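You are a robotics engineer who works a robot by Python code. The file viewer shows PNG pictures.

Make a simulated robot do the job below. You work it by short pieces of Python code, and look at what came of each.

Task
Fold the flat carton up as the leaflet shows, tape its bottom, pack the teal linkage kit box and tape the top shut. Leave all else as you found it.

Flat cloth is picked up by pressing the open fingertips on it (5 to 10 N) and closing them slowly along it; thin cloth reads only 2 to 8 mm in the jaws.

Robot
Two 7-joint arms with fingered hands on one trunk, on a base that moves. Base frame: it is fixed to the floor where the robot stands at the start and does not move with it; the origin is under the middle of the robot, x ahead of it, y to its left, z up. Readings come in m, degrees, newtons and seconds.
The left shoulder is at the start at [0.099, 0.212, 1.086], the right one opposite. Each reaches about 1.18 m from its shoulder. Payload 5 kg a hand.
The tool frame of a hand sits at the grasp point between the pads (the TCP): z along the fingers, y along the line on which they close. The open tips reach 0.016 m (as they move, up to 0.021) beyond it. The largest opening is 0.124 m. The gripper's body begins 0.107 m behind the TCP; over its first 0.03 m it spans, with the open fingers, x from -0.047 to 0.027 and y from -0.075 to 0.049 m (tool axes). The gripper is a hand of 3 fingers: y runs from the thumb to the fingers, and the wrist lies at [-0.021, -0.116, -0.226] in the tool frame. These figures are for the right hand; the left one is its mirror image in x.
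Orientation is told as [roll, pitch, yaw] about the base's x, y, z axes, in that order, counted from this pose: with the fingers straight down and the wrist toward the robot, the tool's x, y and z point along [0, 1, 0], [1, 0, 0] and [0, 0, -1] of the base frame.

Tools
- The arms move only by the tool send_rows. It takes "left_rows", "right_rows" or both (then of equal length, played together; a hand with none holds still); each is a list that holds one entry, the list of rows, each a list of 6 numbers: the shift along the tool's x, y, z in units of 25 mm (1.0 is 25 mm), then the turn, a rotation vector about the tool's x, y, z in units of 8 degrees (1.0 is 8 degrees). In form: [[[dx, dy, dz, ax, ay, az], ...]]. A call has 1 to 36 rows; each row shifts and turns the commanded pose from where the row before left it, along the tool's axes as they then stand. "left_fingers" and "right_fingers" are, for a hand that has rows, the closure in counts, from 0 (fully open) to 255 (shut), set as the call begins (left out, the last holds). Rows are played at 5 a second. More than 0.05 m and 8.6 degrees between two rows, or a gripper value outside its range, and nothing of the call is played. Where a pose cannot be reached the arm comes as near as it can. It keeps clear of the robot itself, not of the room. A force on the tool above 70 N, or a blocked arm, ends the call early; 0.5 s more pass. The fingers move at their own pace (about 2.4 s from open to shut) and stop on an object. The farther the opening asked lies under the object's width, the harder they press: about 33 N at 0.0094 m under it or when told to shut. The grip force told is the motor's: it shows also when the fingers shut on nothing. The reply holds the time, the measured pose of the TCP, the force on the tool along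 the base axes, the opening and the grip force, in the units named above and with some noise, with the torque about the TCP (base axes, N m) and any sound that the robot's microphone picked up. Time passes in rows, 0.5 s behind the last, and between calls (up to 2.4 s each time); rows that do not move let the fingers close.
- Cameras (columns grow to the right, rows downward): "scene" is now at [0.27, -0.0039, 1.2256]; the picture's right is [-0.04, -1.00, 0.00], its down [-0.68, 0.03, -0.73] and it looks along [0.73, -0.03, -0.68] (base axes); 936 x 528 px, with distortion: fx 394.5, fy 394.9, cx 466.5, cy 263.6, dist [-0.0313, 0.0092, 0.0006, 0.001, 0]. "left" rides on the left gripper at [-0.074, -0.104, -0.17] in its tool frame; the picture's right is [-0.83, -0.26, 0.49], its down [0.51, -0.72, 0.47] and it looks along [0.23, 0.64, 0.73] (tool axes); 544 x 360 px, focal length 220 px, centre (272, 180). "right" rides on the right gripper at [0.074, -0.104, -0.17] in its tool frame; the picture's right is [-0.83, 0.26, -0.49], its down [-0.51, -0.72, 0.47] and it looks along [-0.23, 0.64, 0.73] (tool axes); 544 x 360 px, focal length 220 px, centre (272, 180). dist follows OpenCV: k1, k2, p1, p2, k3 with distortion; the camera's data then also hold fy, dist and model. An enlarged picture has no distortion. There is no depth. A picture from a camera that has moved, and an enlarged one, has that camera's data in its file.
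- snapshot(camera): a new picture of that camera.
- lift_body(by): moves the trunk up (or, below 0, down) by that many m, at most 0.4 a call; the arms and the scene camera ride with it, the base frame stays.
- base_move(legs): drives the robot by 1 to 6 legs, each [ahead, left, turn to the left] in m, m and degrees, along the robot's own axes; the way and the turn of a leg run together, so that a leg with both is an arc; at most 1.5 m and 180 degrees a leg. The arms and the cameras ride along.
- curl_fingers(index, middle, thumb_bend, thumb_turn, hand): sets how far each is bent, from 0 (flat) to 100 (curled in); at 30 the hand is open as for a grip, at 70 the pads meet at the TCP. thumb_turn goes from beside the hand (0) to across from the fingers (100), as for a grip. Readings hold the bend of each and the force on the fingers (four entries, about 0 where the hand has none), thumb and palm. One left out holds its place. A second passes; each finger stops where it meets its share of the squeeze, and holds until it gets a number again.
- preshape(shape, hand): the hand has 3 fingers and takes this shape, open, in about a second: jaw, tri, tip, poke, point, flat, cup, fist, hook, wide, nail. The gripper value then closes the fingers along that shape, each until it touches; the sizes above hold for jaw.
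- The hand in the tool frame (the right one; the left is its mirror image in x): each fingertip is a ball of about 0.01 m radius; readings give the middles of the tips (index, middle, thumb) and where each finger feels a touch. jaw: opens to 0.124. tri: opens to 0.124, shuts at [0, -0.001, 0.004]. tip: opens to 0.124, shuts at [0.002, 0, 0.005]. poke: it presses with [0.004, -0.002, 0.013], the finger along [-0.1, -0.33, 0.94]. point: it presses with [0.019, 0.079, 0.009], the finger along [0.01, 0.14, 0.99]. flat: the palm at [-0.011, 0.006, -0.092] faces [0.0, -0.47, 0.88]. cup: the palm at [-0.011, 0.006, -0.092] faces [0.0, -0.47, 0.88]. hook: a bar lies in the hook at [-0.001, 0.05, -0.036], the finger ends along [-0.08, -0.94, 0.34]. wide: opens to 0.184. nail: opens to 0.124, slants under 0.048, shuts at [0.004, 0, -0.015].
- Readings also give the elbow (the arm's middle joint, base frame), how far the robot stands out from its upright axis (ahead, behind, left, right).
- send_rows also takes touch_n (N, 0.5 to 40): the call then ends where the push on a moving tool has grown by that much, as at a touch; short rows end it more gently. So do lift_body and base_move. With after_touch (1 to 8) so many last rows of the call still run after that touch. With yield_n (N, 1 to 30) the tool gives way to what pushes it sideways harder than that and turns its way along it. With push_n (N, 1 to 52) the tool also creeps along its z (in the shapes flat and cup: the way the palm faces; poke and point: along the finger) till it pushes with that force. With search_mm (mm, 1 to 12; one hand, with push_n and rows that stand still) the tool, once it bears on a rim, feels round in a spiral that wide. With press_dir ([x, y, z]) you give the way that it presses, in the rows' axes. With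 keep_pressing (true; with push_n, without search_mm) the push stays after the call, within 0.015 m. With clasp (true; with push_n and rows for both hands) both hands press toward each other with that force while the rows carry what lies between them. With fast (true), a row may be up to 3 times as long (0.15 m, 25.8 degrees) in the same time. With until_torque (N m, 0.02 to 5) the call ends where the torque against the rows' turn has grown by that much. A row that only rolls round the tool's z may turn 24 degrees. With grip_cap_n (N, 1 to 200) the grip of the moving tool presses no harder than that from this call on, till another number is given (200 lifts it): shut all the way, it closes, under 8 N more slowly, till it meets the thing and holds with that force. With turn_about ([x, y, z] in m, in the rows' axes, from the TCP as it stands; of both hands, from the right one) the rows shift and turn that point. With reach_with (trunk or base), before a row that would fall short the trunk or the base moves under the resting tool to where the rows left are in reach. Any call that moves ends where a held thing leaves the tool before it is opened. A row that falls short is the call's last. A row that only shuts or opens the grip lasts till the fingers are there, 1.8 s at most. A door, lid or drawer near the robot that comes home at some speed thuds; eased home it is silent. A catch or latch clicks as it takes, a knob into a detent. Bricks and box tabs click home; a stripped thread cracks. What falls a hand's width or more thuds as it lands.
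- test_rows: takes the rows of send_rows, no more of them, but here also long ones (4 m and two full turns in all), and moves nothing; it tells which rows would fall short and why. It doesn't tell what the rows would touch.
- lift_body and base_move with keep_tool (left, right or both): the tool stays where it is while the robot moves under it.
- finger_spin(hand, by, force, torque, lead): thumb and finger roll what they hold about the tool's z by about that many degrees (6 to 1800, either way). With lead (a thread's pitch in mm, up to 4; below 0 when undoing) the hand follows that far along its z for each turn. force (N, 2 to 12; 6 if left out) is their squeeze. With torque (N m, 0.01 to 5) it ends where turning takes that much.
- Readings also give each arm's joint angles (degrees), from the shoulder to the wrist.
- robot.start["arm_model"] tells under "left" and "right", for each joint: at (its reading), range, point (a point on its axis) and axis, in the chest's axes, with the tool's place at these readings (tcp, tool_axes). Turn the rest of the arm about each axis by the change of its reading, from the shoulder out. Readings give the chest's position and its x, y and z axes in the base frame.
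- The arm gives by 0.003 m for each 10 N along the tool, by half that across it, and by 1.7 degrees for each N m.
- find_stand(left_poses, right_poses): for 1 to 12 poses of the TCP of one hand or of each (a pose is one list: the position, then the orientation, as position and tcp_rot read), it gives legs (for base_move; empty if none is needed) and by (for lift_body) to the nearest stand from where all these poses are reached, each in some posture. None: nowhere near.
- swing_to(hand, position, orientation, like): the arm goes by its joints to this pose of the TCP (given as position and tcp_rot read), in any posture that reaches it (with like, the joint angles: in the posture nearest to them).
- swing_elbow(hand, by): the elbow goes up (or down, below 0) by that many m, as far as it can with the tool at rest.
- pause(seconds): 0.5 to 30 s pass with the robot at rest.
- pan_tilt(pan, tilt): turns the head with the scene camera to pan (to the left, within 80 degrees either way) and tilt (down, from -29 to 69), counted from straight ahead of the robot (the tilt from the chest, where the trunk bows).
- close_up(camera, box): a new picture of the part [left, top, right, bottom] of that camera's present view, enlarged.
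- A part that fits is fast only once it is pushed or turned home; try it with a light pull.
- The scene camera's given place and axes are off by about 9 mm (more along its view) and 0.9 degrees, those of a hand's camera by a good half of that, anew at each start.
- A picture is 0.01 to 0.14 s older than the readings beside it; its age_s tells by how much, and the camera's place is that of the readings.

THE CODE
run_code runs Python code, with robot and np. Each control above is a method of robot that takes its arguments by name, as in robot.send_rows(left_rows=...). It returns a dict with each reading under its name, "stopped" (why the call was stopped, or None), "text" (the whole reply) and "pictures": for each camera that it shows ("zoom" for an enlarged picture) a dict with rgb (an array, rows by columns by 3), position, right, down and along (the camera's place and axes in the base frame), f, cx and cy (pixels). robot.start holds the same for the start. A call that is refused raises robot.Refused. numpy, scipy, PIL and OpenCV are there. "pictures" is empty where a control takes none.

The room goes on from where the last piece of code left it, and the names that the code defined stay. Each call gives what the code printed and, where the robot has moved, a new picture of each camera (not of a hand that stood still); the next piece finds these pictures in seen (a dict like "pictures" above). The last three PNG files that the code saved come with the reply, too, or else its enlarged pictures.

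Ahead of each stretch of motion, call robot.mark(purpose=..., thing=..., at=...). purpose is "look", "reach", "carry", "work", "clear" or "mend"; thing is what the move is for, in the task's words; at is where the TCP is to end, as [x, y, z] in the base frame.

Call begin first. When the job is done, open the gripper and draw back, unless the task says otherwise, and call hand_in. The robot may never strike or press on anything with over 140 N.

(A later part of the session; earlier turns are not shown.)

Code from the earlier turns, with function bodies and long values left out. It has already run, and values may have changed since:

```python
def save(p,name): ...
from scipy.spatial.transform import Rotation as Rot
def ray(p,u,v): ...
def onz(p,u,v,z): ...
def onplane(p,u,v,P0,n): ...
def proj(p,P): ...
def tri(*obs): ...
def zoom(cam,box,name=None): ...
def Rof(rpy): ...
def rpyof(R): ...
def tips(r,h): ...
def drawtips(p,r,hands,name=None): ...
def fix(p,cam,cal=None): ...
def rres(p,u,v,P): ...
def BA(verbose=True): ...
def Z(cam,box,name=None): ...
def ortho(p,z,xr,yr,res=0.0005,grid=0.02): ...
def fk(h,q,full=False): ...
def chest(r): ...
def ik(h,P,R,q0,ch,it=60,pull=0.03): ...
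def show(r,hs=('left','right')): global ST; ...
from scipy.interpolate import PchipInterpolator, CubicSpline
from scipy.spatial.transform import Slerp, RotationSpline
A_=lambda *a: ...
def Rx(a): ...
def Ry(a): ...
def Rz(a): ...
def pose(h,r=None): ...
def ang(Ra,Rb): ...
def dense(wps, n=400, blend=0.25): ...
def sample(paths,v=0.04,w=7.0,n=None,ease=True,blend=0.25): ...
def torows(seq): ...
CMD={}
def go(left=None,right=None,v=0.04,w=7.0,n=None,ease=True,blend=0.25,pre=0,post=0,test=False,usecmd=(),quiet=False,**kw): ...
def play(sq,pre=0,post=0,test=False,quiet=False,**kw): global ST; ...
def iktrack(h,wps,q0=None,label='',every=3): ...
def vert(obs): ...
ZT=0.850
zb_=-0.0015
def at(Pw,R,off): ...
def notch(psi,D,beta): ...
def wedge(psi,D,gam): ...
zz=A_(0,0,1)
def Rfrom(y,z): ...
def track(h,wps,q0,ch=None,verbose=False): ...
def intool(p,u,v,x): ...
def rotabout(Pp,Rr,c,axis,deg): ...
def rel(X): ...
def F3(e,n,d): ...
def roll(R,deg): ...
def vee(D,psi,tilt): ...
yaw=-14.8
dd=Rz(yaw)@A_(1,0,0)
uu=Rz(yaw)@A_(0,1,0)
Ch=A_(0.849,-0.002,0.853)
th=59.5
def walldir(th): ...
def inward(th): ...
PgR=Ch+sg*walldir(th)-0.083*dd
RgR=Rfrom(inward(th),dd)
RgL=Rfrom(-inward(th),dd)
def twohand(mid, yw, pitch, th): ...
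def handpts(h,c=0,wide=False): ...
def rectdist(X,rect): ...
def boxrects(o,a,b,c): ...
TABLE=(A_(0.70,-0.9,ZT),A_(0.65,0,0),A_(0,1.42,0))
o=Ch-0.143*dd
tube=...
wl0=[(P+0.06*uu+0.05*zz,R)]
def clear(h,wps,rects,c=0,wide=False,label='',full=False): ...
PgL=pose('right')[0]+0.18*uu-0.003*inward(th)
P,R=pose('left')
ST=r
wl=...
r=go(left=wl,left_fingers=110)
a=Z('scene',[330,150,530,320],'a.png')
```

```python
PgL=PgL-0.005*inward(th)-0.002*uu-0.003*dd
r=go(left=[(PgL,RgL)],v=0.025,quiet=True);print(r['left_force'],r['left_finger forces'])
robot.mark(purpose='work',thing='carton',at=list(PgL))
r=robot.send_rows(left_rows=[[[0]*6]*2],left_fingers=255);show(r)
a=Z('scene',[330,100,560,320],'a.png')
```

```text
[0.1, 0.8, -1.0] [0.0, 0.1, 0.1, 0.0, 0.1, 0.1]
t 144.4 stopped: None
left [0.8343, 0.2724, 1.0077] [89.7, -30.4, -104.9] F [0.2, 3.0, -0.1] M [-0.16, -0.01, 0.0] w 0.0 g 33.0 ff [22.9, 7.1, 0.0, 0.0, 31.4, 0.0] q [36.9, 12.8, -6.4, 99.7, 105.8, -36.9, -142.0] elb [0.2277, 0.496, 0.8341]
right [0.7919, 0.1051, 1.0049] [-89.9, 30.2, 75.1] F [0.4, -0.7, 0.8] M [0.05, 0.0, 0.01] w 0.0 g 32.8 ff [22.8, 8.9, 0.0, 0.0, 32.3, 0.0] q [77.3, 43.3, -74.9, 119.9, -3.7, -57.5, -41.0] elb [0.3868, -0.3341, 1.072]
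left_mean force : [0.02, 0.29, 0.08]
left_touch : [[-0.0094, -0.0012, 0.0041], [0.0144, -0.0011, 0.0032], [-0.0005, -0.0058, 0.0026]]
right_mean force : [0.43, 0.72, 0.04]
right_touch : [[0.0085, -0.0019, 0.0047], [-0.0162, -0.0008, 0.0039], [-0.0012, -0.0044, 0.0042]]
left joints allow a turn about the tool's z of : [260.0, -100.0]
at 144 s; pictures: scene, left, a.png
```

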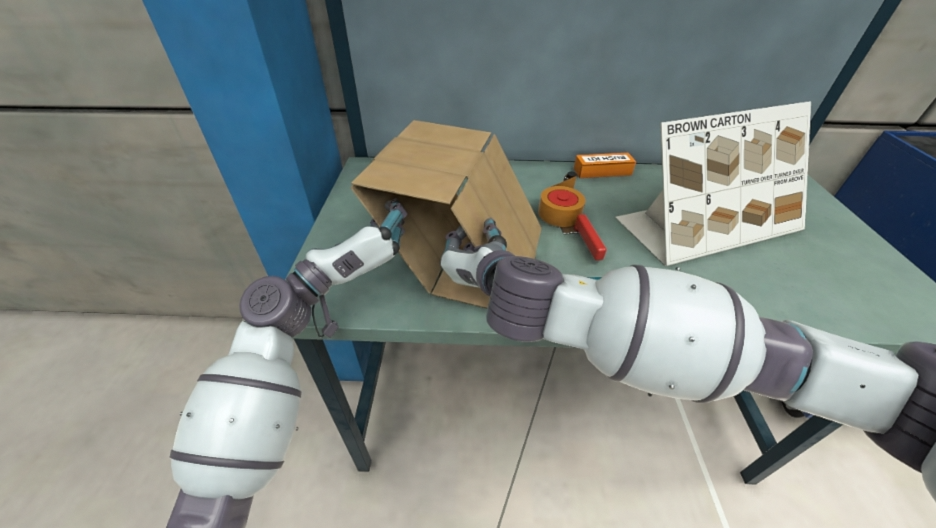

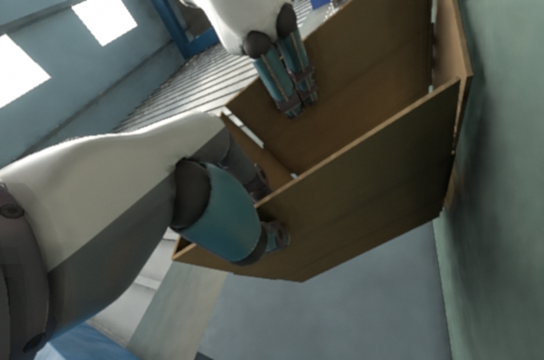

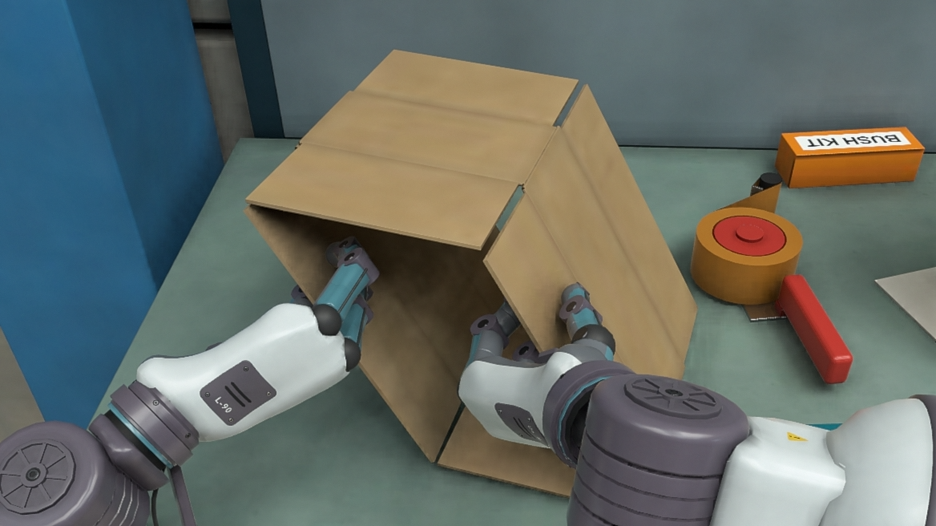

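```python
def gunpose(c,yw,X,z,tau,g=0.2):
    Q=Rz(yw);Xv,U,Zv=Q.T;t=np.radians(tau)
    up=np.cos(t)*Zv-np.sin(t)*Xv;b=np.cos(t)*Xv+np.sin(t)*Zv
    return (A_(c[0],c[1],z)+X*Xv+g*up+0.035*b,Rfrom(b,U))
cp,cR=chest(ST)
for dx in (0.08,0.15):
  for yw in (-20,-8,0):
    c=(0.88,0.2);print(dx,yw,end=' ')
    track('right',[(A_(0.94,-0.147,0.87),Rof([0,0,96])),(A_(0.92,-0.1,1.15),Rof([0,0,96])),gunpose(c,yw,0.142,0.99,-20),gunpose(c,yw,0.13,1.05,10),gunpose(c,yw,-0.13,1.05,30),gunpose(c,yw,-0.142,0.98,70),gunpose(c,yw,-0.142,0.89,70),gunpose(c,yw,-0.142,0.89,30)],[80,40,-60,100,80,-70,-20],(cp+[dx,0,0],cR))
gpt=A_(0,-0.0035,0.004)
gL=pose('left')[0]+pose('left')[1]@gpt;gR=pose('right')[0]+pose('right')[1]@gpt
M0=(gL+gR)/2;Q0=Rz(yaw);rel0=Q0.T@(gL-gR);print(M0,rel0)
def twohand(mid,yw,pitch,th):
    Q=Rz(yw)@Ry(pitch);X,U,Zv=Q.T
    inw=np.sin(np.radians(th))*U-np.cos(np.radians(th))*Zv
    return at(mid+Q@rel0/2,Rfrom(-inw,X),gpt),at(mid-Q@rel0/2,Rfrom(inw,X),gpt)
keys=[(M0,yaw,0,59.8),(A_(0.812,0.205,1.03),-14,0,68),(A_(0.82,0.215,1.09),-12,12,85),(A_(0.85,0.21,1.145),-10,35,95),(A_(0.885,0.205,1.15),-9,60,95),(A_(0.915,0.2,1.115),-8,82,95),(A_(0.92,0.2,1.085),-8,90,95)]
def twoseq(keys,n):
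    K=np.array([np.r_[k[0],k[1:]] for k in keys]);d=np.r_[0,np.cumsum([max(np.linalg.norm(K[i+1,:3]-K[i,:3])/0.03,np.linalg.norm(K[i+1,3:]-K[i,3:])/6) for i in range(len(K)-1)])]
    n=n or int(np.ceil(d[-1]))+2
    sp=np.ones(n);sp[0]=sp[-1]=0.35;sp[1]=sp[-2]=0.75;f=np.r_[0,np.cumsum(sp)]/sp.sum()*d[-1]
    KK=PchipInterpolator(d,K)(f);S=[twohand(k[:3],*k[3:]) for k in KK]
    return {'left':[s[0] for s in S],'right':[s[1] for s in S]},KK
sq,KK=twoseq(keys,None)
print([round(k[2]-0.175*np.sin(np.radians(k[5]))*np.cos(np.radians(k[4]))-0.227*np.sin(np.radians(k[4]))-ZT,3) for k in KK])
print([(np.linalg.norm(sq[h][0][0]-pose(h)[0]),ang(sq[h][0][1],pose(h)[1])) for h in sq])
play(sq,test=True);
```

```text
0.08 -20 right err 0.000 margin [63. 37. 81.  6. 46. 20. 83.] q0 [ 88.  36. -59.  50. 102. -87. -89.] qN [ 24.  16. -29. 128.  13. -12.  69.] elb [ 0.53 -0.29  1.13] [ 0.2  -0.15  0.82]
0.08 -8 right err 0.000 margin [63. 38. 81.  8. 46. 20. 83.] q0 [ 88.  36. -59.  50. 102. -87. -89.] qN [ 32.  35. -34. 126.  49.  -2.  52.] elb [ 0.53 -0.29  1.13] [ 0.25 -0.29  0.89]
0.08 0 right err 0.000 margin [62. 26. 81. 11. 40. 20. 83.] q0 [ 88.  36. -59.  50. 102. -87. -89.] qN [ 23.  16. -11. 123.  97. -35.   1.] elb [ 0.53 -0.29  1.13] [ 0.2  -0.16  0.82]
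0.15 -20 right err 0.027 margin [66. 36. 83.  0. 43. 23. 80.] q0 [ 82.  46. -58.  69. 104. -83. -82.] qN [ 15.  16. -30. 135.   7. -12.  70.] elb [ 0.54 -0.36  1.11] [ 0.2  -0.15  0.82]
0.15 -8 right err 0.012 margin [66. 44. 83.  0. 43. 23. 90.] q0 [ 82.  46. -58.  69. 104. -83. -82.] qN [ 22.  34. -31. 134.  40.  -3.  56.] elb [ 0.54 -0.36  1.11] [ 0.25 -0.29  0.88]
0.15 0 right err 0.000 margin [66. 40. 81.  2. 43. 23. 90.] q0 [ 82.  46. -58.  69. 104. -83. -82.] qN [ 38.  52. -48. 131.  59.  12.  51.] elb [ 0.54 -0.36  1.11] [ 0.33 -0.39  0.99]
[0.817  0.1877 1.0063] [-0.0017  0.1786 -0.0007]
[np.float64(0.005), np.float64(0.008), np.float64(0.014), np.float64(0.023), np.float64(0.024), np.float64(0.023), np.float64(0.022), np.float64(0.023), np.float64(0.025), np.float64(0.026), np.float64(0.024), np.float64(0.019), np.float64(0.015), np.float64(0.013), np.float64(0.014), np.float64(0.017), np.float64(0.018), np.float64(0.017), np.float64(0.016), np.float64(0.015), np.float64(0.011), np.float64(0.008)]
[(np.float64(3.754447952823172e-05), np.float64(0.41263973903108164)), (np.float64(1.3209124326662841e-05), np.float64(0.17337934431885416))]
21 rows: every row is in reach
left fingertips at the last pose, as now bent (base frame): [[0.921, 0.281, 1.085], [0.943, 0.275, 1.087], [0.934, 0.296, 1.087]]
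right fingertips at the last pose, as now bent (base frame): [[0.902, 0.121, 1.082], [0.926, 0.117, 1.083], [0.906, 0.103, 1.084]]
at 144 s; pictures: scene
```

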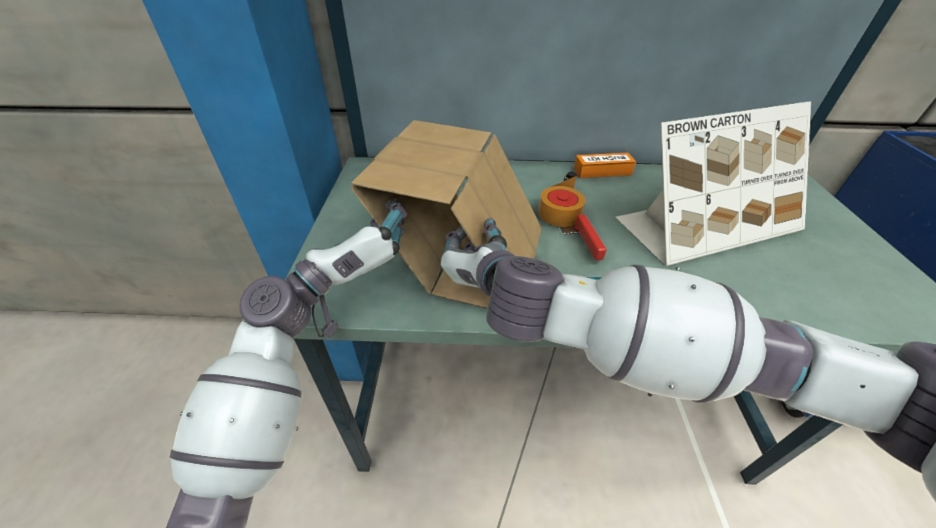

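```python
robot.mark(purpose='carry',thing='carton',at=list(sq['right'][-1][0]))
r=play(sq,post=3)
a=Z('scene',[340,60,580,320],'a.png')
```

```text
24 rows
t 149.4 stopped: None
left [0.9307, 0.2849, 1.091] [-0.1, 0.1, -103.0] F [0.3, 2.0, 4.0] M [0.02, -0.05, 0.16] w 0.0 g 33.5 ff [23.9, 5.5, 0.1, 0.1, 31.3, 0.1] q [102.5, 10.8, -39.2, 34.9, 80.5, -103.3, -81.0] elb [0.5511, 0.4609, 1.2242]
right [0.9076, 0.1152, 1.0886] [0.1, 0.2, 77.1] F [-1.8, -2.1, -0.5] M [-0.01, -0.05, 0.05] w 0.0 g 33.3 ff [19.8, 12.5, 0.1, 0.1, 34.1, 0.1] q [99.7, 23.6, -57.2, 62.2, 91.2, -80.8, -44.0] elb [0.5231, -0.1957, 1.1958]
left_mean force : [1.03, 2.13, 2.88]
left_touch : [[-0.0084, -0.0003, 0.0051], [0.0151, -0.0024, 0.0015], [0.0007, -0.0048, 0.0037]]
right_mean force : [-1.44, -2.11, -0.57]
right_touch : [[0.0091, -0.0037, 0.0052], [-0.0169, -0.0005, 0.0049], [0.0002, -0.0067, 0.0043]]
left joints allow a turn about the tool's z of : [10.0, -220.0]
right joints allow a turn about the tool's z of : [200.0, -50.0]
at 149 s; pictures: scene, right, left, a.png
```

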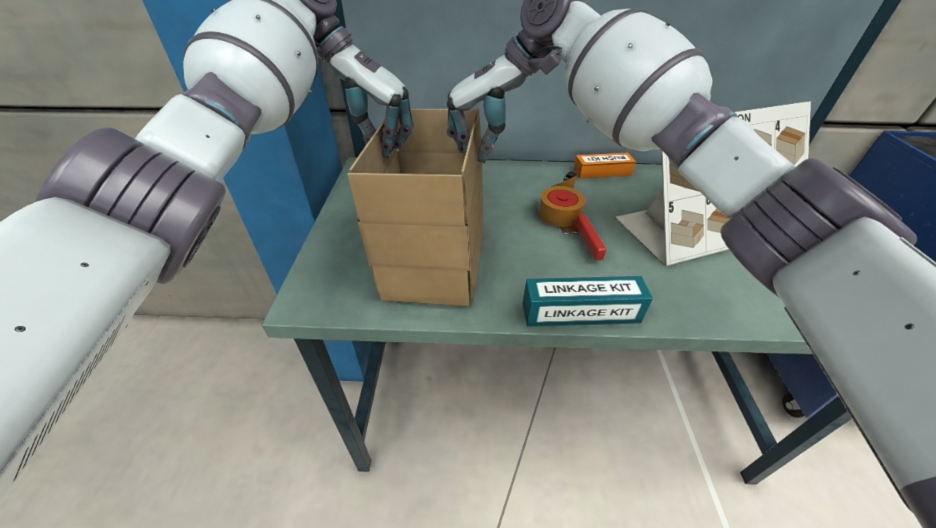

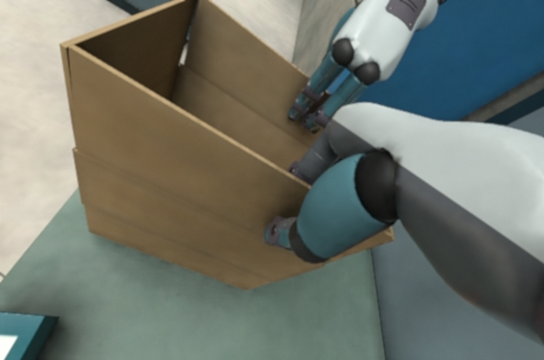

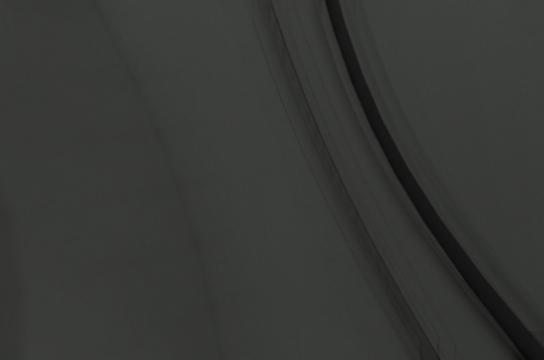

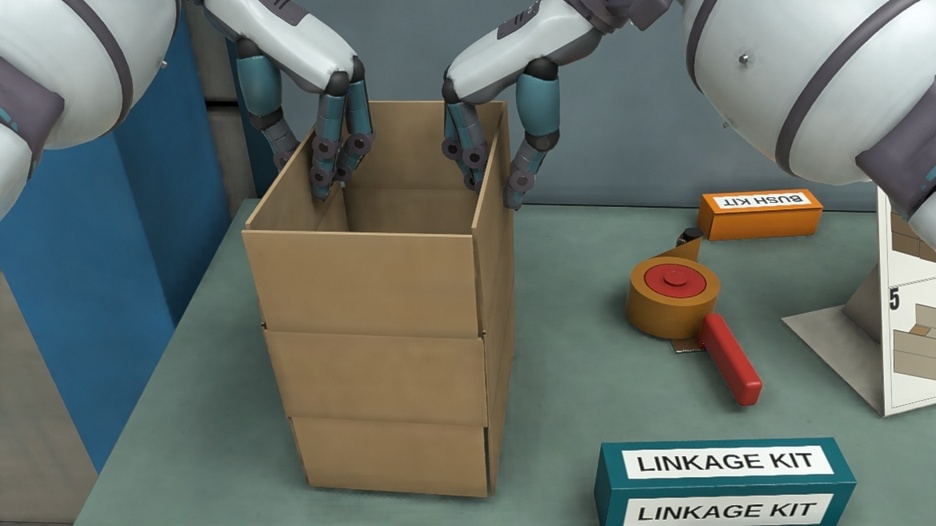

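```python
b=Z('right',[40,0,420,310],'b.png')
```

```text
at 149 s; pictures: b.png
```

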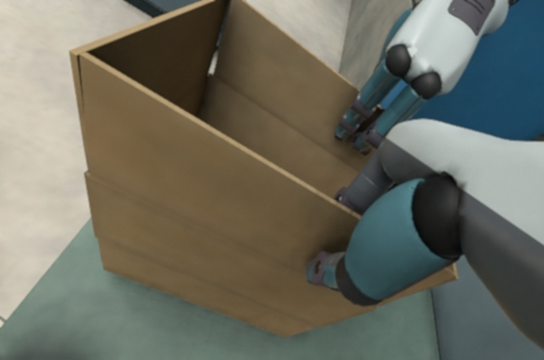

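```python
tnr=tri((a,473,235),(b,80,54));tfr=tri((a,506,102),(b,456,266));bnr=tri((a,494,493),(b,104,268))
print(tnr,tfr,bnr)
tnl=onz(a,242,231,tnr[0][2]);print('tnl',tnl,'bnl',onz(a,308,486,bnr[0][2]),'bfr',onz(b,290,335,ZT+0.003))
v1=tfr[0]-tnr[0];v2=tnl-tnr[0];print(np.linalg.norm(v1),np.linalg.norm(v2),'yawL',np.degrees(np.arctan2(v1[1],v1[0])),'yawW',np.degrees(np.arctan2(-v2[0],v2[1])),'pitch',np.degrees(np.arcsin(v1[2]/np.linalg.norm(v1))))
```

```text
(array([0.7349, 0.1457, 1.1444]), [0.0006, 0.0006]) (array([0.981 , 0.1056, 1.1464]), [0.0033, 0.0033]) (array([0.7294, 0.1245, 0.8686]), [0.0007, 0.0007])
tnl [0.7451 0.3118 1.1444] bnl [0.7457 0.3032 0.8686] bfr [0.9903 0.0884 0.853 ]
0.24935274573385813 0.16636045915972966 yawL -9.262773105940784 yawW -3.520798501022201 pitch 0.4489991988269918
at 149 s; pictures: none, as the robot has not moved
```

```python
rel0=rel0+[0,0.003,0]
keys=[(A_(0.92,0.2,1.085),-8,90,95),(A_(0.895,0.2,1.078),-3,90,104),(A_(0.895,0.2,1.073),-6,90,90)]
sq,KK=twoseq(keys,None)
for h in sq: sq[h][0]=CMD[h]
robot.mark(purpose='work',thing='carton',at=list(sq['right'][-1][0]))
r=play(sq,post=4)
a=Z('scene',[340,60,580,320],'a.png');b=Z('right',[40,0,420,310],'b.png')
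```

```text
11 rows
t 151.7 stopped: None
left [0.9011, 0.2845, 1.0901] [0.2, 0.2, -96.1] F [-3.7, 2.2, 19.9] M [0.05, -0.07, 0.01] w 0.0 g 33.2 ff [22.6, 10.6, 0.1, 0.0, 35.4, 0.0] q [96.4, 17.5, -40.9, 52.5, 84.1, -99.2, -66.8] elb [0.5291, 0.5114, 1.1757]
right [0.8846, 0.1137, 1.0791] [-0.2, 0.1, 84.0] F [-1.5, -0.9, 0.6] M [0.04, -0.07, -0.1] w 0.0 g 32.8 ff [23.3, 8.6, 0.1, 0.0, 33.2, 0.0] q [97.9, 24.4, -56.4, 64.6, 93.2, -83.3, -49.2] elb [0.515, -0.2031, 1.182]
left_mean force : [-3.18, 1.58, 19.86]
left_touch : [[-0.008, -0.0018, 0.0048], [0.0147, -0.0009, 0.0015], [0.0003, -0.0049, 0.0034]]
right_mean force : [-0.71, -1.21, -0.04]
right_touch : [[0.0096, -0.0017, 0.0053], [-0.0133, -0.0027, 0.0038], [0.001, -0.0062, 0.004]]
left joints allow a turn about the tool's z of : [30.0, -230.0]
right joints allow a turn about the tool's z of : [220.0, -60.0]
at 152 s; pictures: scene, right, left, a.png, b.png
```

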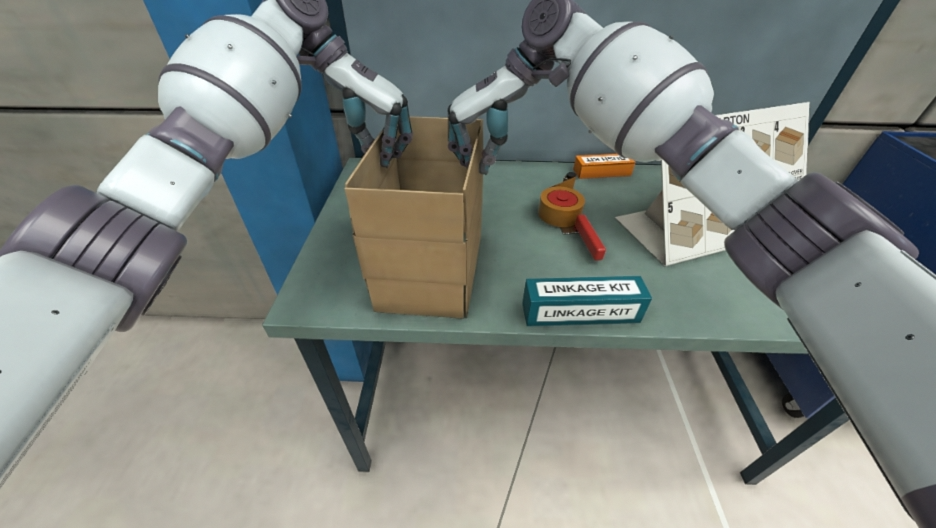

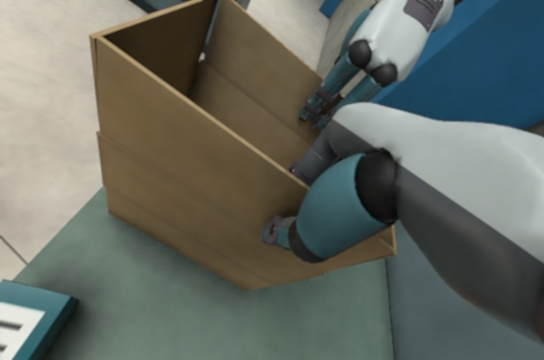

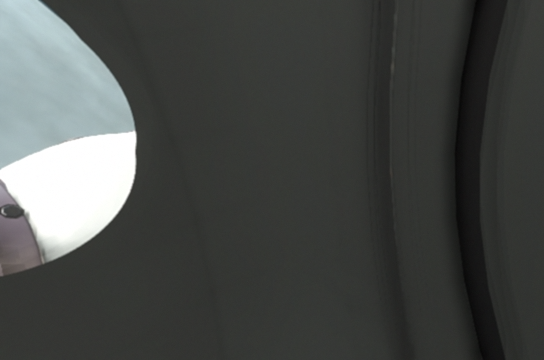

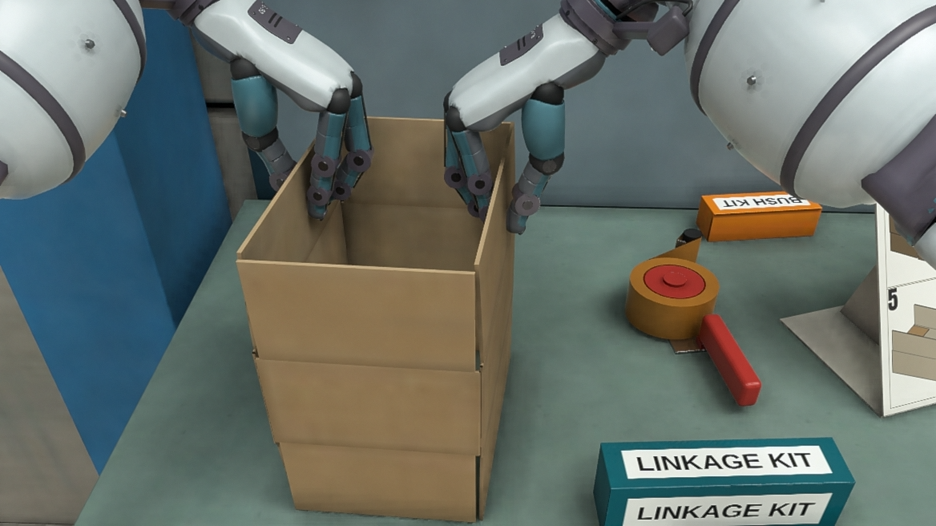

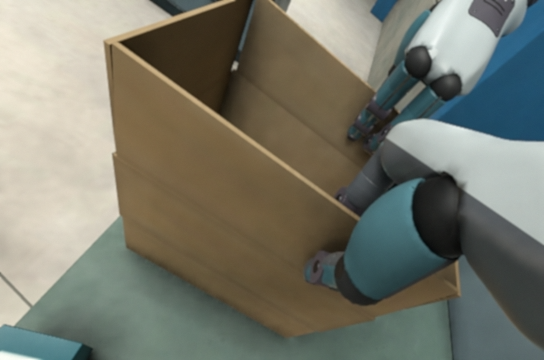

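```python
Pl,Rl=CMD['left'];Pr,Rr=CMD['right']
robot.mark(purpose='carry',thing='carton',at=list(Pr+[0.03,0,-0.004]))
r=go(left=[(Pl+[0.002,0,0.017],Rl),(Pl+[0.03,0,0.017],Rl),(Pl+[0.03,0,0.0125],Rl)],right=[(Pr+[0.002,0,0.001],Rr),(Pr+[0.03,0,0.0],Rr),(Pr+[0.03,0,-0.005],Rr)],v=0.012,usecmd=['left','right'],post=2)
a=Z('scene',[340,60,580,320],'a.png')
```

```text
9 rows
t 153.6 stopped: None
left [0.9324, 0.2866, 1.0909] [0.0, 0.0, -95.9] F [0.7, 2.1, 0.1] M [-0.08, -0.06, 0.09] w 0.0 g 33.1 ff [22.2, 7.7, 0.1, 0.0, 31.1, 0.0] q [100.8, 13.5, -41.4, 40.1, 82.6, -98.8, -73.0] elb [0.5461, 0.4792, 1.2114]
right [0.9164, 0.1136, 1.0756] [-0.3, 0.2, 84.2] F [-2.4, -1.3, 10.1] M [-0.05, -0.08, 0.07] w 0.0 g 32.5 ff [21.6, 11.6, 0.1, 0.1, 34.2, 0.0] q [100.1, 21.0, -57.3, 55.8, 93.7, -83.5, -54.2] elb [0.5287, -0.1735, 1.2006]
left_mean force : [1.07, 1.31, 0.43]
left_touch : [[-0.0073, -0.0015, 0.0051], [0.0151, -0.0013, 0.0031], [0.0003, -0.0047, 0.0041]]
right_mean force : [-1.21, 0.03, 9.61]
right_touch : [[0.009, -0.0024, 0.005], [-0.0131, -0.0023, 0.0037], [0.0007, -0.0066, 0.0046]]
left joints allow a turn about the tool's z of : [10.0, -210.0]
right joints allow a turn about the tool's z of : [200.0, -40.0]
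at 154 s; pictures: scene, right, left, a.png
```

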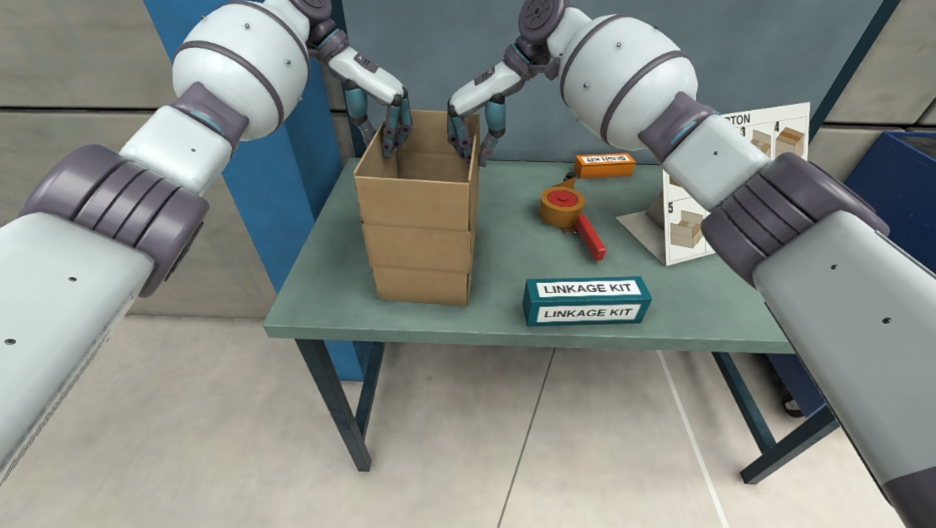

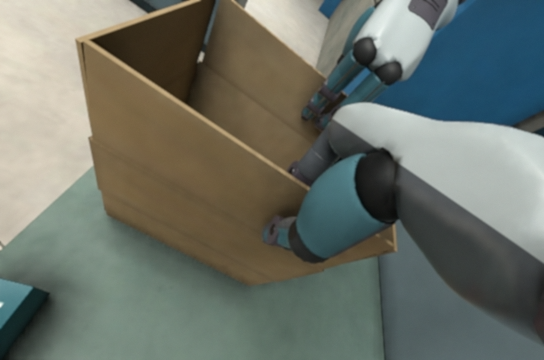

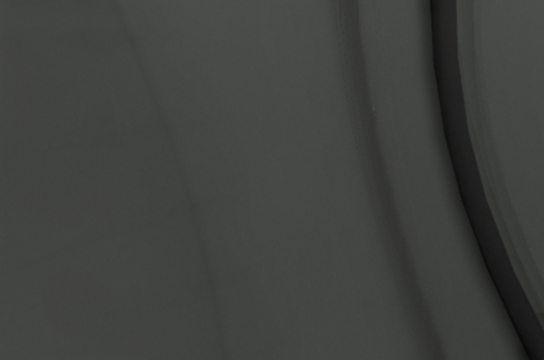

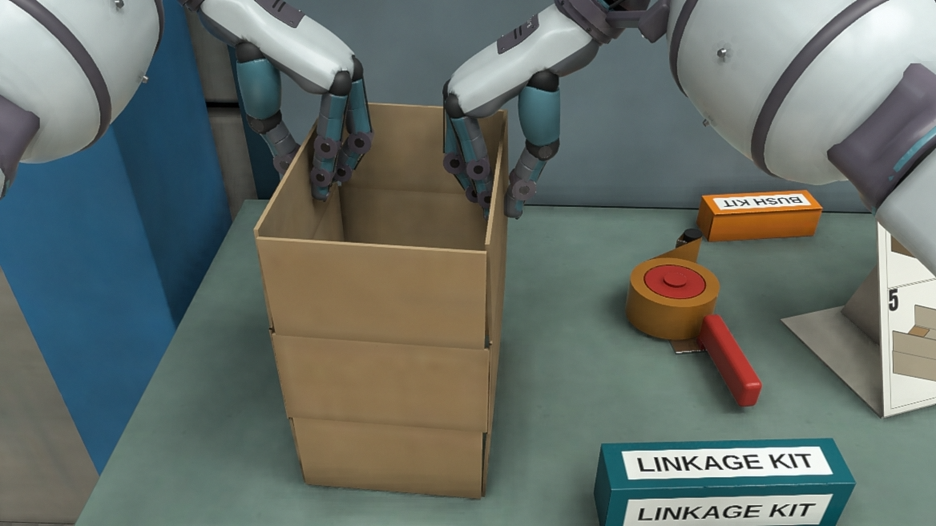

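```python
robot.mark(purpose='clear',thing='carton',at=list(pose('right')[0]+[0,0,0.1]))
r=robot.send_rows(left_rows=[[[0]*6]*4],right_rows=[[[0]*6]*4],left_fingers=150,right_fingers=150);show(r)
a=Z('scene',[340,90,520,320],'a.png')
```

```text
t 157.1 stopped: None
left [0.9338, 0.2845, 1.0912] [-0.2, 0.1, -96.1] F [-1.1, 0.3, 0.2] M [0.03, 0.0, -0.01] w 0.0507 g 0.0 ff [0.1, 0.0, 0.0, 0.1, 0.1, 0.0] q [100.9, 13.4, -41.5, 40.0, 82.7, -98.9, -73.1] elb [0.5461, 0.4792, 1.2114]
right [0.9169, 0.1137, 1.0761] [-0.1, 0.1, 84.1] F [-0.1, -0.4, -0.9] M [-0.02, -0.01, 0.01] w 0.0497 g 0.1 ff [0.0, 0.1, 0.1, 0.0, 0.1, 0.1] q [100.2, 20.9, -57.3, 55.8, 93.7, -83.7, -53.9] elb [0.5288, -0.1732, 1.2025]
left_mean force : [0.09, 0.28, -0.03]
right_mean force : [-0.2, -0.05, 0.0]
left joints allow a turn about the tool's z of : [10.0, -210.0]
right joints allow a turn about the tool's z of : [200.0, -40.0]
at 157 s; pictures: scene, right, left, a.png
```

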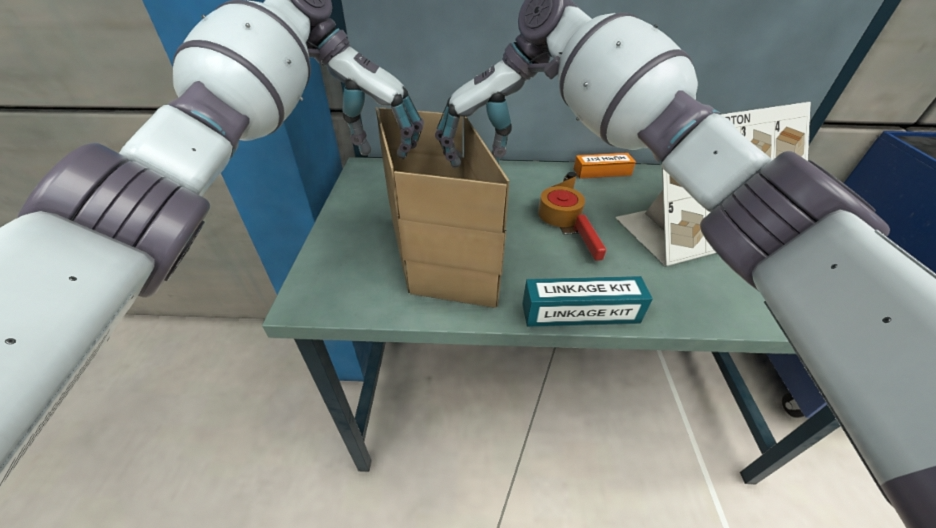

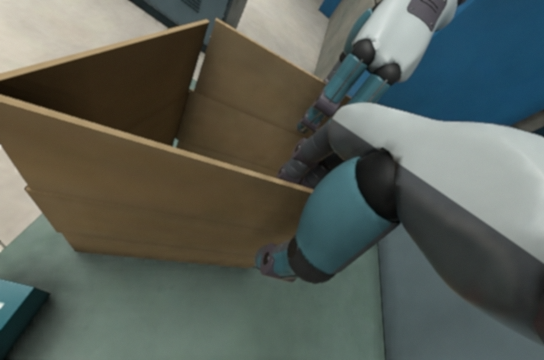

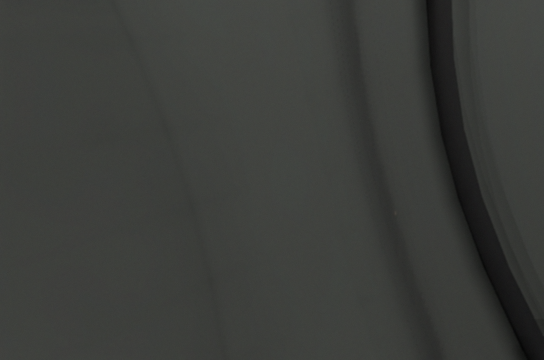

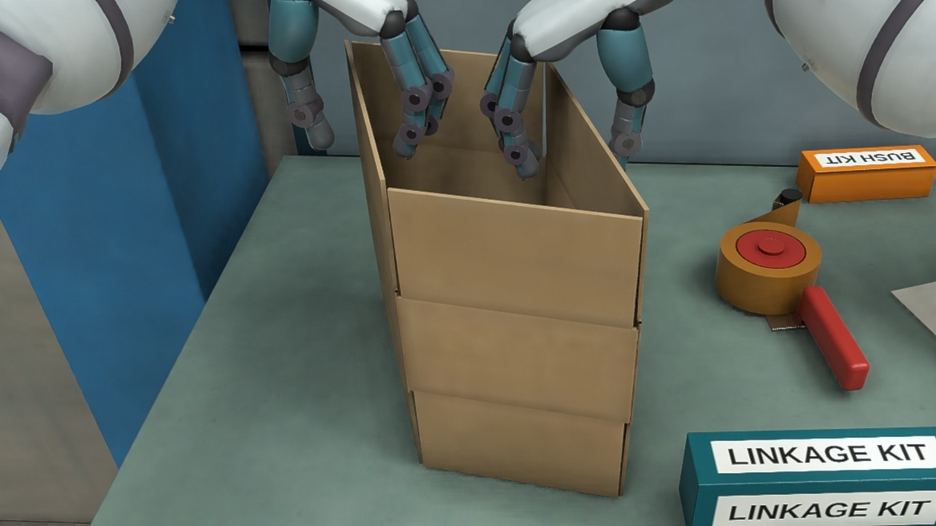

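```python
ZF=ZT+0.286+zb_
c_nl=onz(a,386,185,ZF);c_nr=onz(a,646,212,ZF);c_fl=onz(a,347,41,ZF);c_fr=onz(a,548,62,ZF)
print(c_nl,c_nr,c_fl,c_fr)
for v_ in (c_fl-c_nl,c_fr-c_nr,c_nl-c_nr,c_fl-c_fr): print(np.linalg.norm(v_),np.degrees(np.arctan2(v_[1],v_[0])))
print('bottom',onz(a,421,463,ZT+zb_),onz(a,621,496,ZT+zb_))
```

```text
[0.7713 0.2488 1.1345] [0.7314 0.0785 1.1345] [1.0213 0.3048 1.1345] [0.9715 0.1315 1.1345]
0.2562801976527482 12.631562640215618
0.24591596009356598 12.430091365322737
0.1748815335064784 76.81826762269858
0.18039603584354902 73.97292123616805
bottom [0.7837 0.2522 0.8485] [0.7378 0.0766 0.8485]
at 157 s; pictures: none, as the robot has not moved
```

```python
def shear(M,Ly,th,z):
    Lv=Rz(Ly)@A_(1,0,0);Un=Rz(Ly)@A_(0,1,0);off=Rz(Ly+th)@A_(0.18,0,0);M=A_(M[0],M[1],z)
    return at(M+off/2,Rfrom(-Un,-zz),gpt),at(M-off/2,Rfrom(Un,-zz),gpt)
Lv=Rz(12.5)@A_(1,0,0)
M=(c_nl+c_nr)/2+0.148*Lv;print(M)
keys=np.array([[M[0],M[1],12.5,63.5,1.075],[M[0],M[1],9,72,1.079],[0.89,0.2,-2,100,1.08],[0.885,0.2,-6,137,1.08]])
def shearseq(keys,n):
    d=np.r_[0,np.cumsum(np.abs(np.diff(keys[:,3]))+1)];sp=np.ones(n);sp[0]=sp[-1]=0.35;sp[1]=sp[-2]=0.75
    KK=PchipInterpolator(d,keys)(np.r_[0,np.cumsum(sp)]/sp.sum()*d[-1]);S=[shear(k[:2],*k[2:]) for k in KK]
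    return {'left':[s[0] for s in S],'right':[s[1] for s in S]}
sq=shearseq(keys,14)
robot.mark(purpose='mend',thing='carton',at=list(sq['right'][0][0]))
r=go(left=[sq['left'][0]],right=[sq['right'][0]],v=0.02,quiet=True);print(r['left_finger forces'],r['right_finger forces'])
r=robot.send_rows(left_rows=[[[0]*6]*2],right_rows=[[[0]*6]*2],left_fingers=255,right_fingers=255);show(r)
play(sq,test=True);
```

```text
[0.8958 0.1957 1.1345]
[0.1, 0.0, 0.1, 0.0, 0.1, 0.1] [0.0, 0.1, 0.0, 0.0, 0.1, 0.0]
t 161.4 stopped: None
left [0.9181, 0.2809, 1.0784] [0.3, -0.4, -77.4] F [0.6, 1.9, -0.3] M [-0.01, 0.0, 0.06] w 0.0012 g 32.9 ff [20.8, 8.4, 0.0, 0.0, 30.9, 0.0] q [92.6, 19.7, -39.3, 59.7, 78.0, -89.7, -49.1] elb [0.5182, 0.5303, 1.1488]
right [0.8727, 0.1112, 1.0736] [0.3, 0.1, 102.1] F [-1.1, -1.6, 0.8] M [0.05, 0.03, 0.01] w 0.0 g 32.5 ff [22.6, 8.4, 0.0, 0.0, 32.8, 0.1] q [99.1, 21.1, -56.3, 57.7, 98.2, -93.3, -66.9] elb [0.5284, -0.1748, 1.1928]
left_mean force : [0.03, 0.18, 0.02]
left_touch : [[-0.01, 0.0007, 0.0046], [0.0139, -0.0007, 0.0032], [-0.0007, -0.0045, 0.0034]]
right_mean force : [-0.04, -0.19, 0.08]
right_touch : [[0.0089, -0.002, 0.0034], [-0.0155, 0.001, 0.0034], [0.0018, -0.0034, 0.004]]
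left joints allow a turn about the tool's z of : [40.0, -130.0]
right joints allow a turn about the tool's z of : [250.0, -40.0]
14 rows: every row is in reach
left fingertips at the last pose, as now bent (base frame): [[0.816, 0.26, 1.079], [0.839, 0.258, 1.079], [0.826, 0.277, 1.08]]
right fingertips at the last pose, as now bent (base frame): [[0.936, 0.14, 1.073], [0.96, 0.142, 1.074], [0.943, 0.124, 1.074]]
at 161 s; pictures: scene, right, left
```

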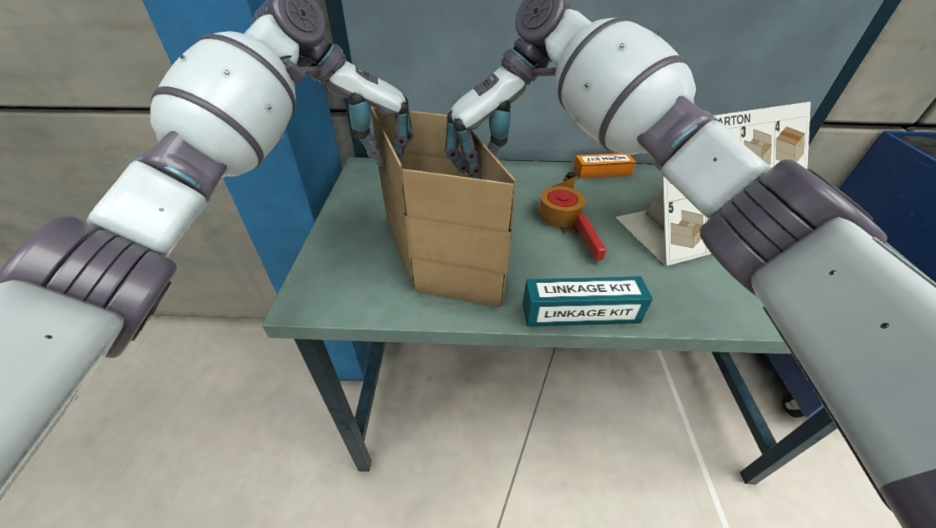

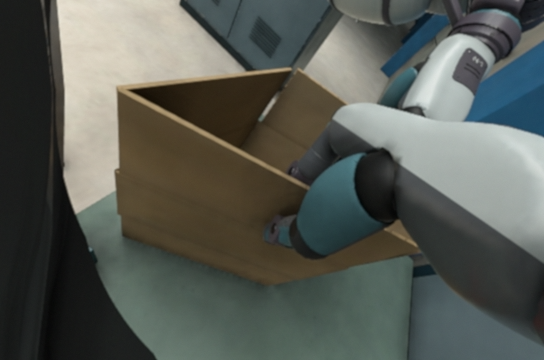

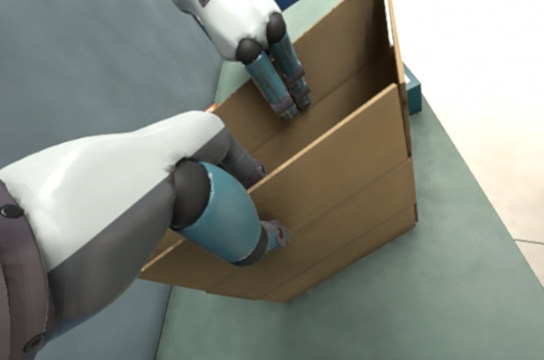

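```python
robot.mark(purpose='work',thing='carton',at=list(sq['right'][-1][0]))
r=play(sq,post=3)
a=Z('scene',[300,80,560,350],'a.png')
```

```text
17 rows
t 164.9 stopped: None
left [0.8247, 0.2672, 1.0815] [0.1, -0.1, -95.7] F [-2.4, 4.1, -0.9] M [0.0, 0.04, 0.11] w 0.0005 g 33.3 ff [20.1, 7.0, 0.0, 0.0, 31.3, 0.0] q [88.2, 23.0, -39.0, 73.9, 86.0, -98.8, -54.3] elb [0.5011, 0.557, 1.1201]
right [0.9443, 0.1345, 1.0773] [0.2, 0.4, 84.0] F [2.7, -4.4, -0.9] M [-0.03, -0.07, 0.11] w 0.0 g 33.2 ff [19.8, 11.3, 0.0, 0.0, 35.1, 0.0] q [102.9, 15.2, -57.4, 45.2, 92.7, -84.2, -58.0] elb [0.5457, -0.1257, 1.2185]
left_mean force : [-1.87, 4.01, -0.75]
left_touch : [[-0.0093, 0.0014, 0.0043], [0.0128, -0.0016, 0.0025], [0.0, -0.0042, 0.0031]]
right_mean force : [2.05, -4.3, -0.93]
right_touch : [[0.0077, -0.0031, 0.0056], [-0.0161, 0.002, 0.0041], [0.001, -0.0051, 0.0039]]
left joints allow a turn about the tool's z of : [110.0, -230.0]
right joints allow a turn about the tool's z of : [190.0, -20.0]
at 165 s; pictures: scene, right, left, a.png
```

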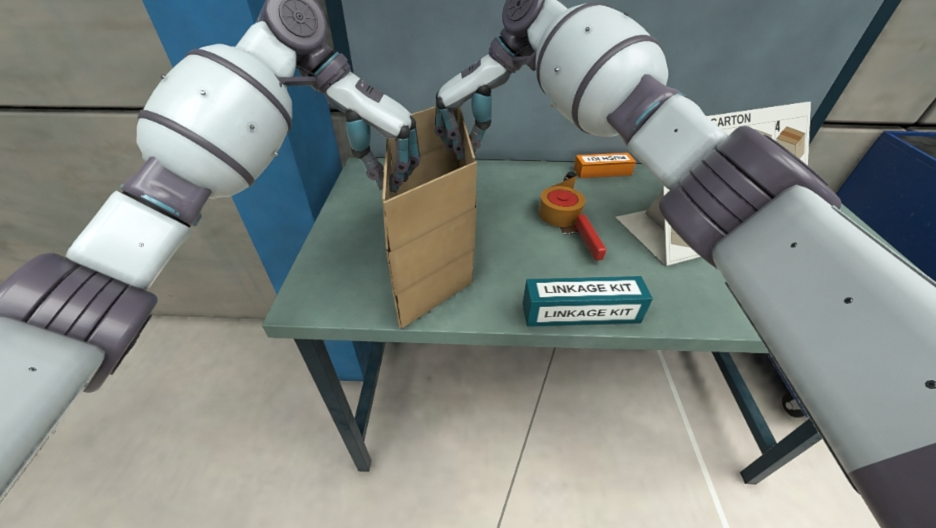

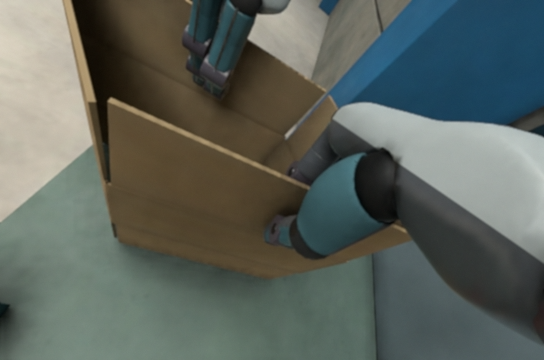

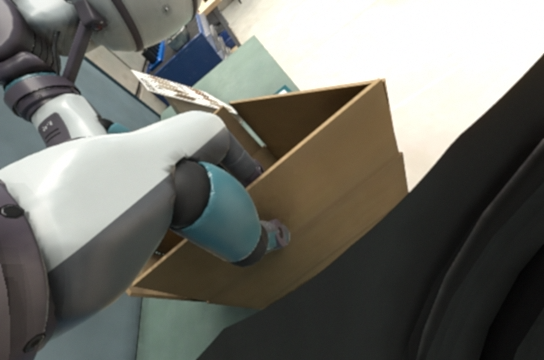

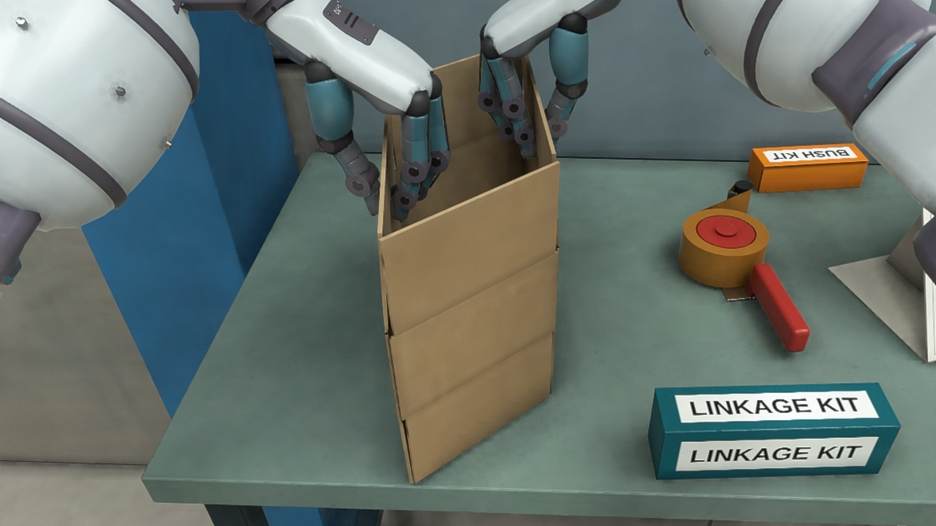

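```python
def tubeangles(a,nl,nr,fl,fr,z):
    C=[onz(a,*p,z) for p in (nl,nr,fl,fr)]
    A=[np.degrees(np.arctan2(v[1],v[0])) for v in (C[2]-C[0],C[3]-C[1],C[0]-C[1],C[2]-C[3])]
    print(np.round(C,3),np.round(A,1),'theta',(A[2]+A[3]-A[0]-A[1])/2);return C
tubeangles(a,(379,238),(559,161),(386,120),(526,57),ZF+0.003)
keys=np.array([[0.885,0.2,-6,137,1.08],[0.885,0.2,-6,90,1.08]])
sq=shearseq(keys,8)
r=play(sq,post=5)
def nettorque(r): return r['left_moment'][2]+r['right_moment'][2], np.cross(pose('left',r)[0]-pose('right',r)[0],(np.array(r['left_mean force'])-np.array(r['right_mean force']))/2)[2]
print(nettorque(r))
a=Z('scene',[340,90,520,320],'a.png')
```

```text
[[0.682 0.254 1.137]
 [0.787 0.121 1.137]
 [0.865 0.268 1.137]
 [1.003 0.141 1.137]] [  4.3   5.2 128.5 137.4] theta 128.19885173953517
13 rows
t 167.6 stopped: None
left [0.8947, 0.2875, 1.082] [0.0, -0.2, -96.0] F [0.5, 2.8, -0.6] M [-0.01, -0.02, 0.02] w 0.0005 g 33.0 ff [18.5, 9.3, 0.0, 0.0, 30.4, 0.0] q [94.8, 18.5, -39.9, 55.7, 84.1, -99.3, -65.3] elb [0.5235, 0.5233, 1.1618]
right [0.8751, 0.113, 1.0773] [0.3, 0.4, 83.9] F [-0.3, -2.3, -1.2] M [-0.03, -0.03, 0.01] w 0.0 g 33.1 ff [22.4, 9.6, 0.0, 0.0, 34.6, 0.0] q [97.9, 25.4, -56.7, 67.0, 93.4, -83.6, -47.3] elb [0.5138, -0.2101, 1.1825]
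left_mean force : [0.43, 2.62, -0.75]
left_touch : [[-0.0098, 0.0012, 0.0041], [0.0133, -0.002, 0.0035], [0.0006, -0.0047, 0.0032]]
right_mean force : [-0.55, -3.0, -0.7]
right_touch : [[0.0085, -0.0017, 0.0049], [-0.0163, 0.0018, 0.0041], [0.0018, -0.005, 0.004]]
left joints allow a turn about the tool's z of : [40.0, -240.0]
right joints allow a turn about the tool's z of : [230.0, -60.0]
(0.03, np.float64(-0.030428999999999824))
at 168 s; pictures: scene, right, left, a.png
```

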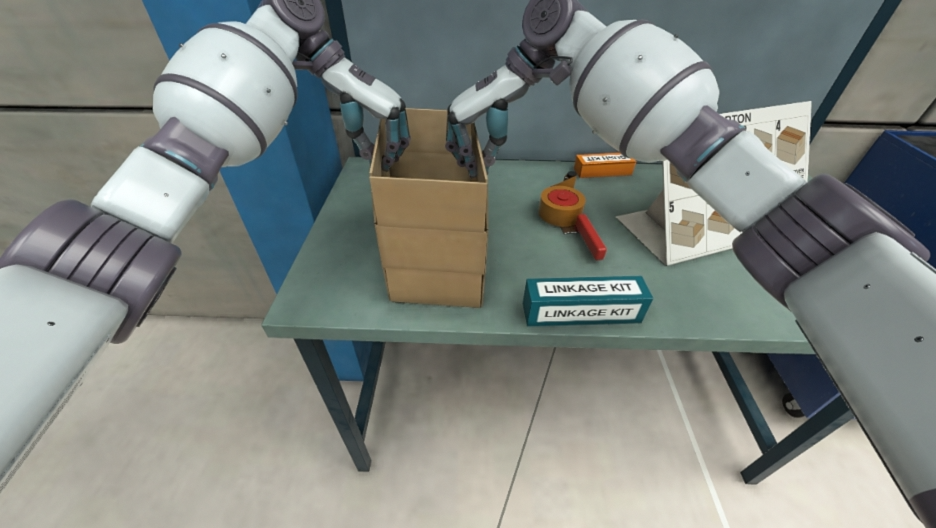

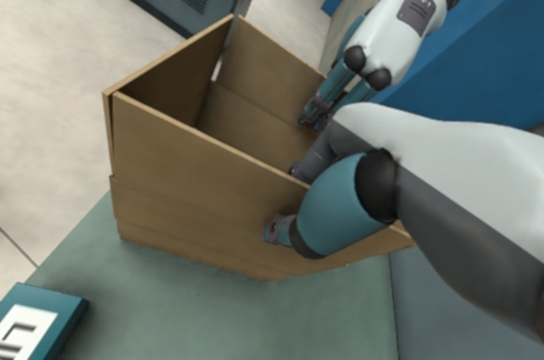

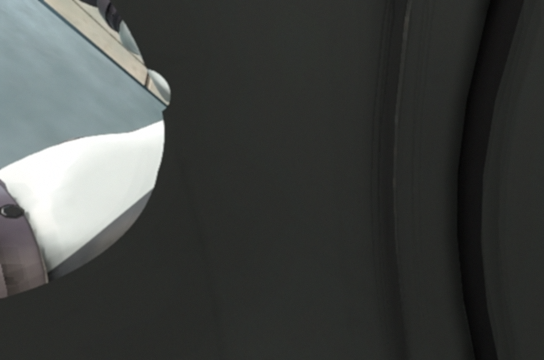

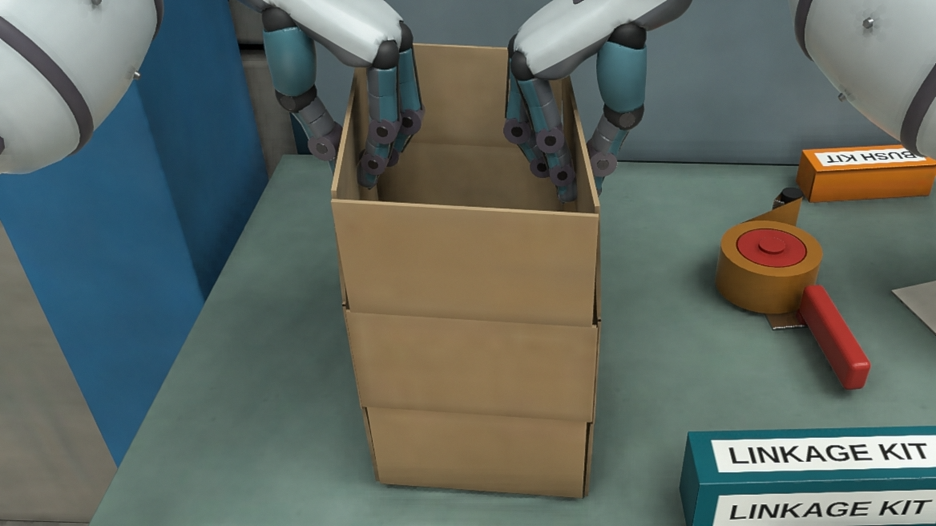

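```python
z=ZF+0.003
nl=onz(a,332,199,z);nr=onz(a,598,213,z);f1=onz(a,416,44,z);f2=onz(a,508,47,z);l1=onz(a,354,80,z);r1=onz(a,571,85,z)
for v_ in (nl-nr,f1-f2,l1-nl,r1-nr): print(np.linalg.norm(v_),np.degrees(np.arctan2(v_[1],v_[0])))
print(nl,nr,f1,f2)
b=fix(seen['right'],'right');print(onz(b,119,238,ZT+0.003),onz(b,268,280,ZT+0.003),onz(a,378,483,ZT+0.003),onz(a,583,498,ZT+0.003))
```

```text
0.17132626252616912 82.41684490193732
0.07880641263511415 83.79962740818159
0.18255257269253744 2.158091983525165
0.1910283526958843 1.5799309959688401
[0.7463 0.2805 1.1375] [0.7237 0.1106 1.1375] [1.0006 0.2431 1.1375] [0.9921 0.1647 1.1375]
[0.7331 0.106  0.853 ] [0.9882 0.1178 0.853 ] [0.7562 0.2871 0.853 ] [0.7321 0.1105 0.853 ]
at 168 s; pictures: none, as the robot has not moved
```

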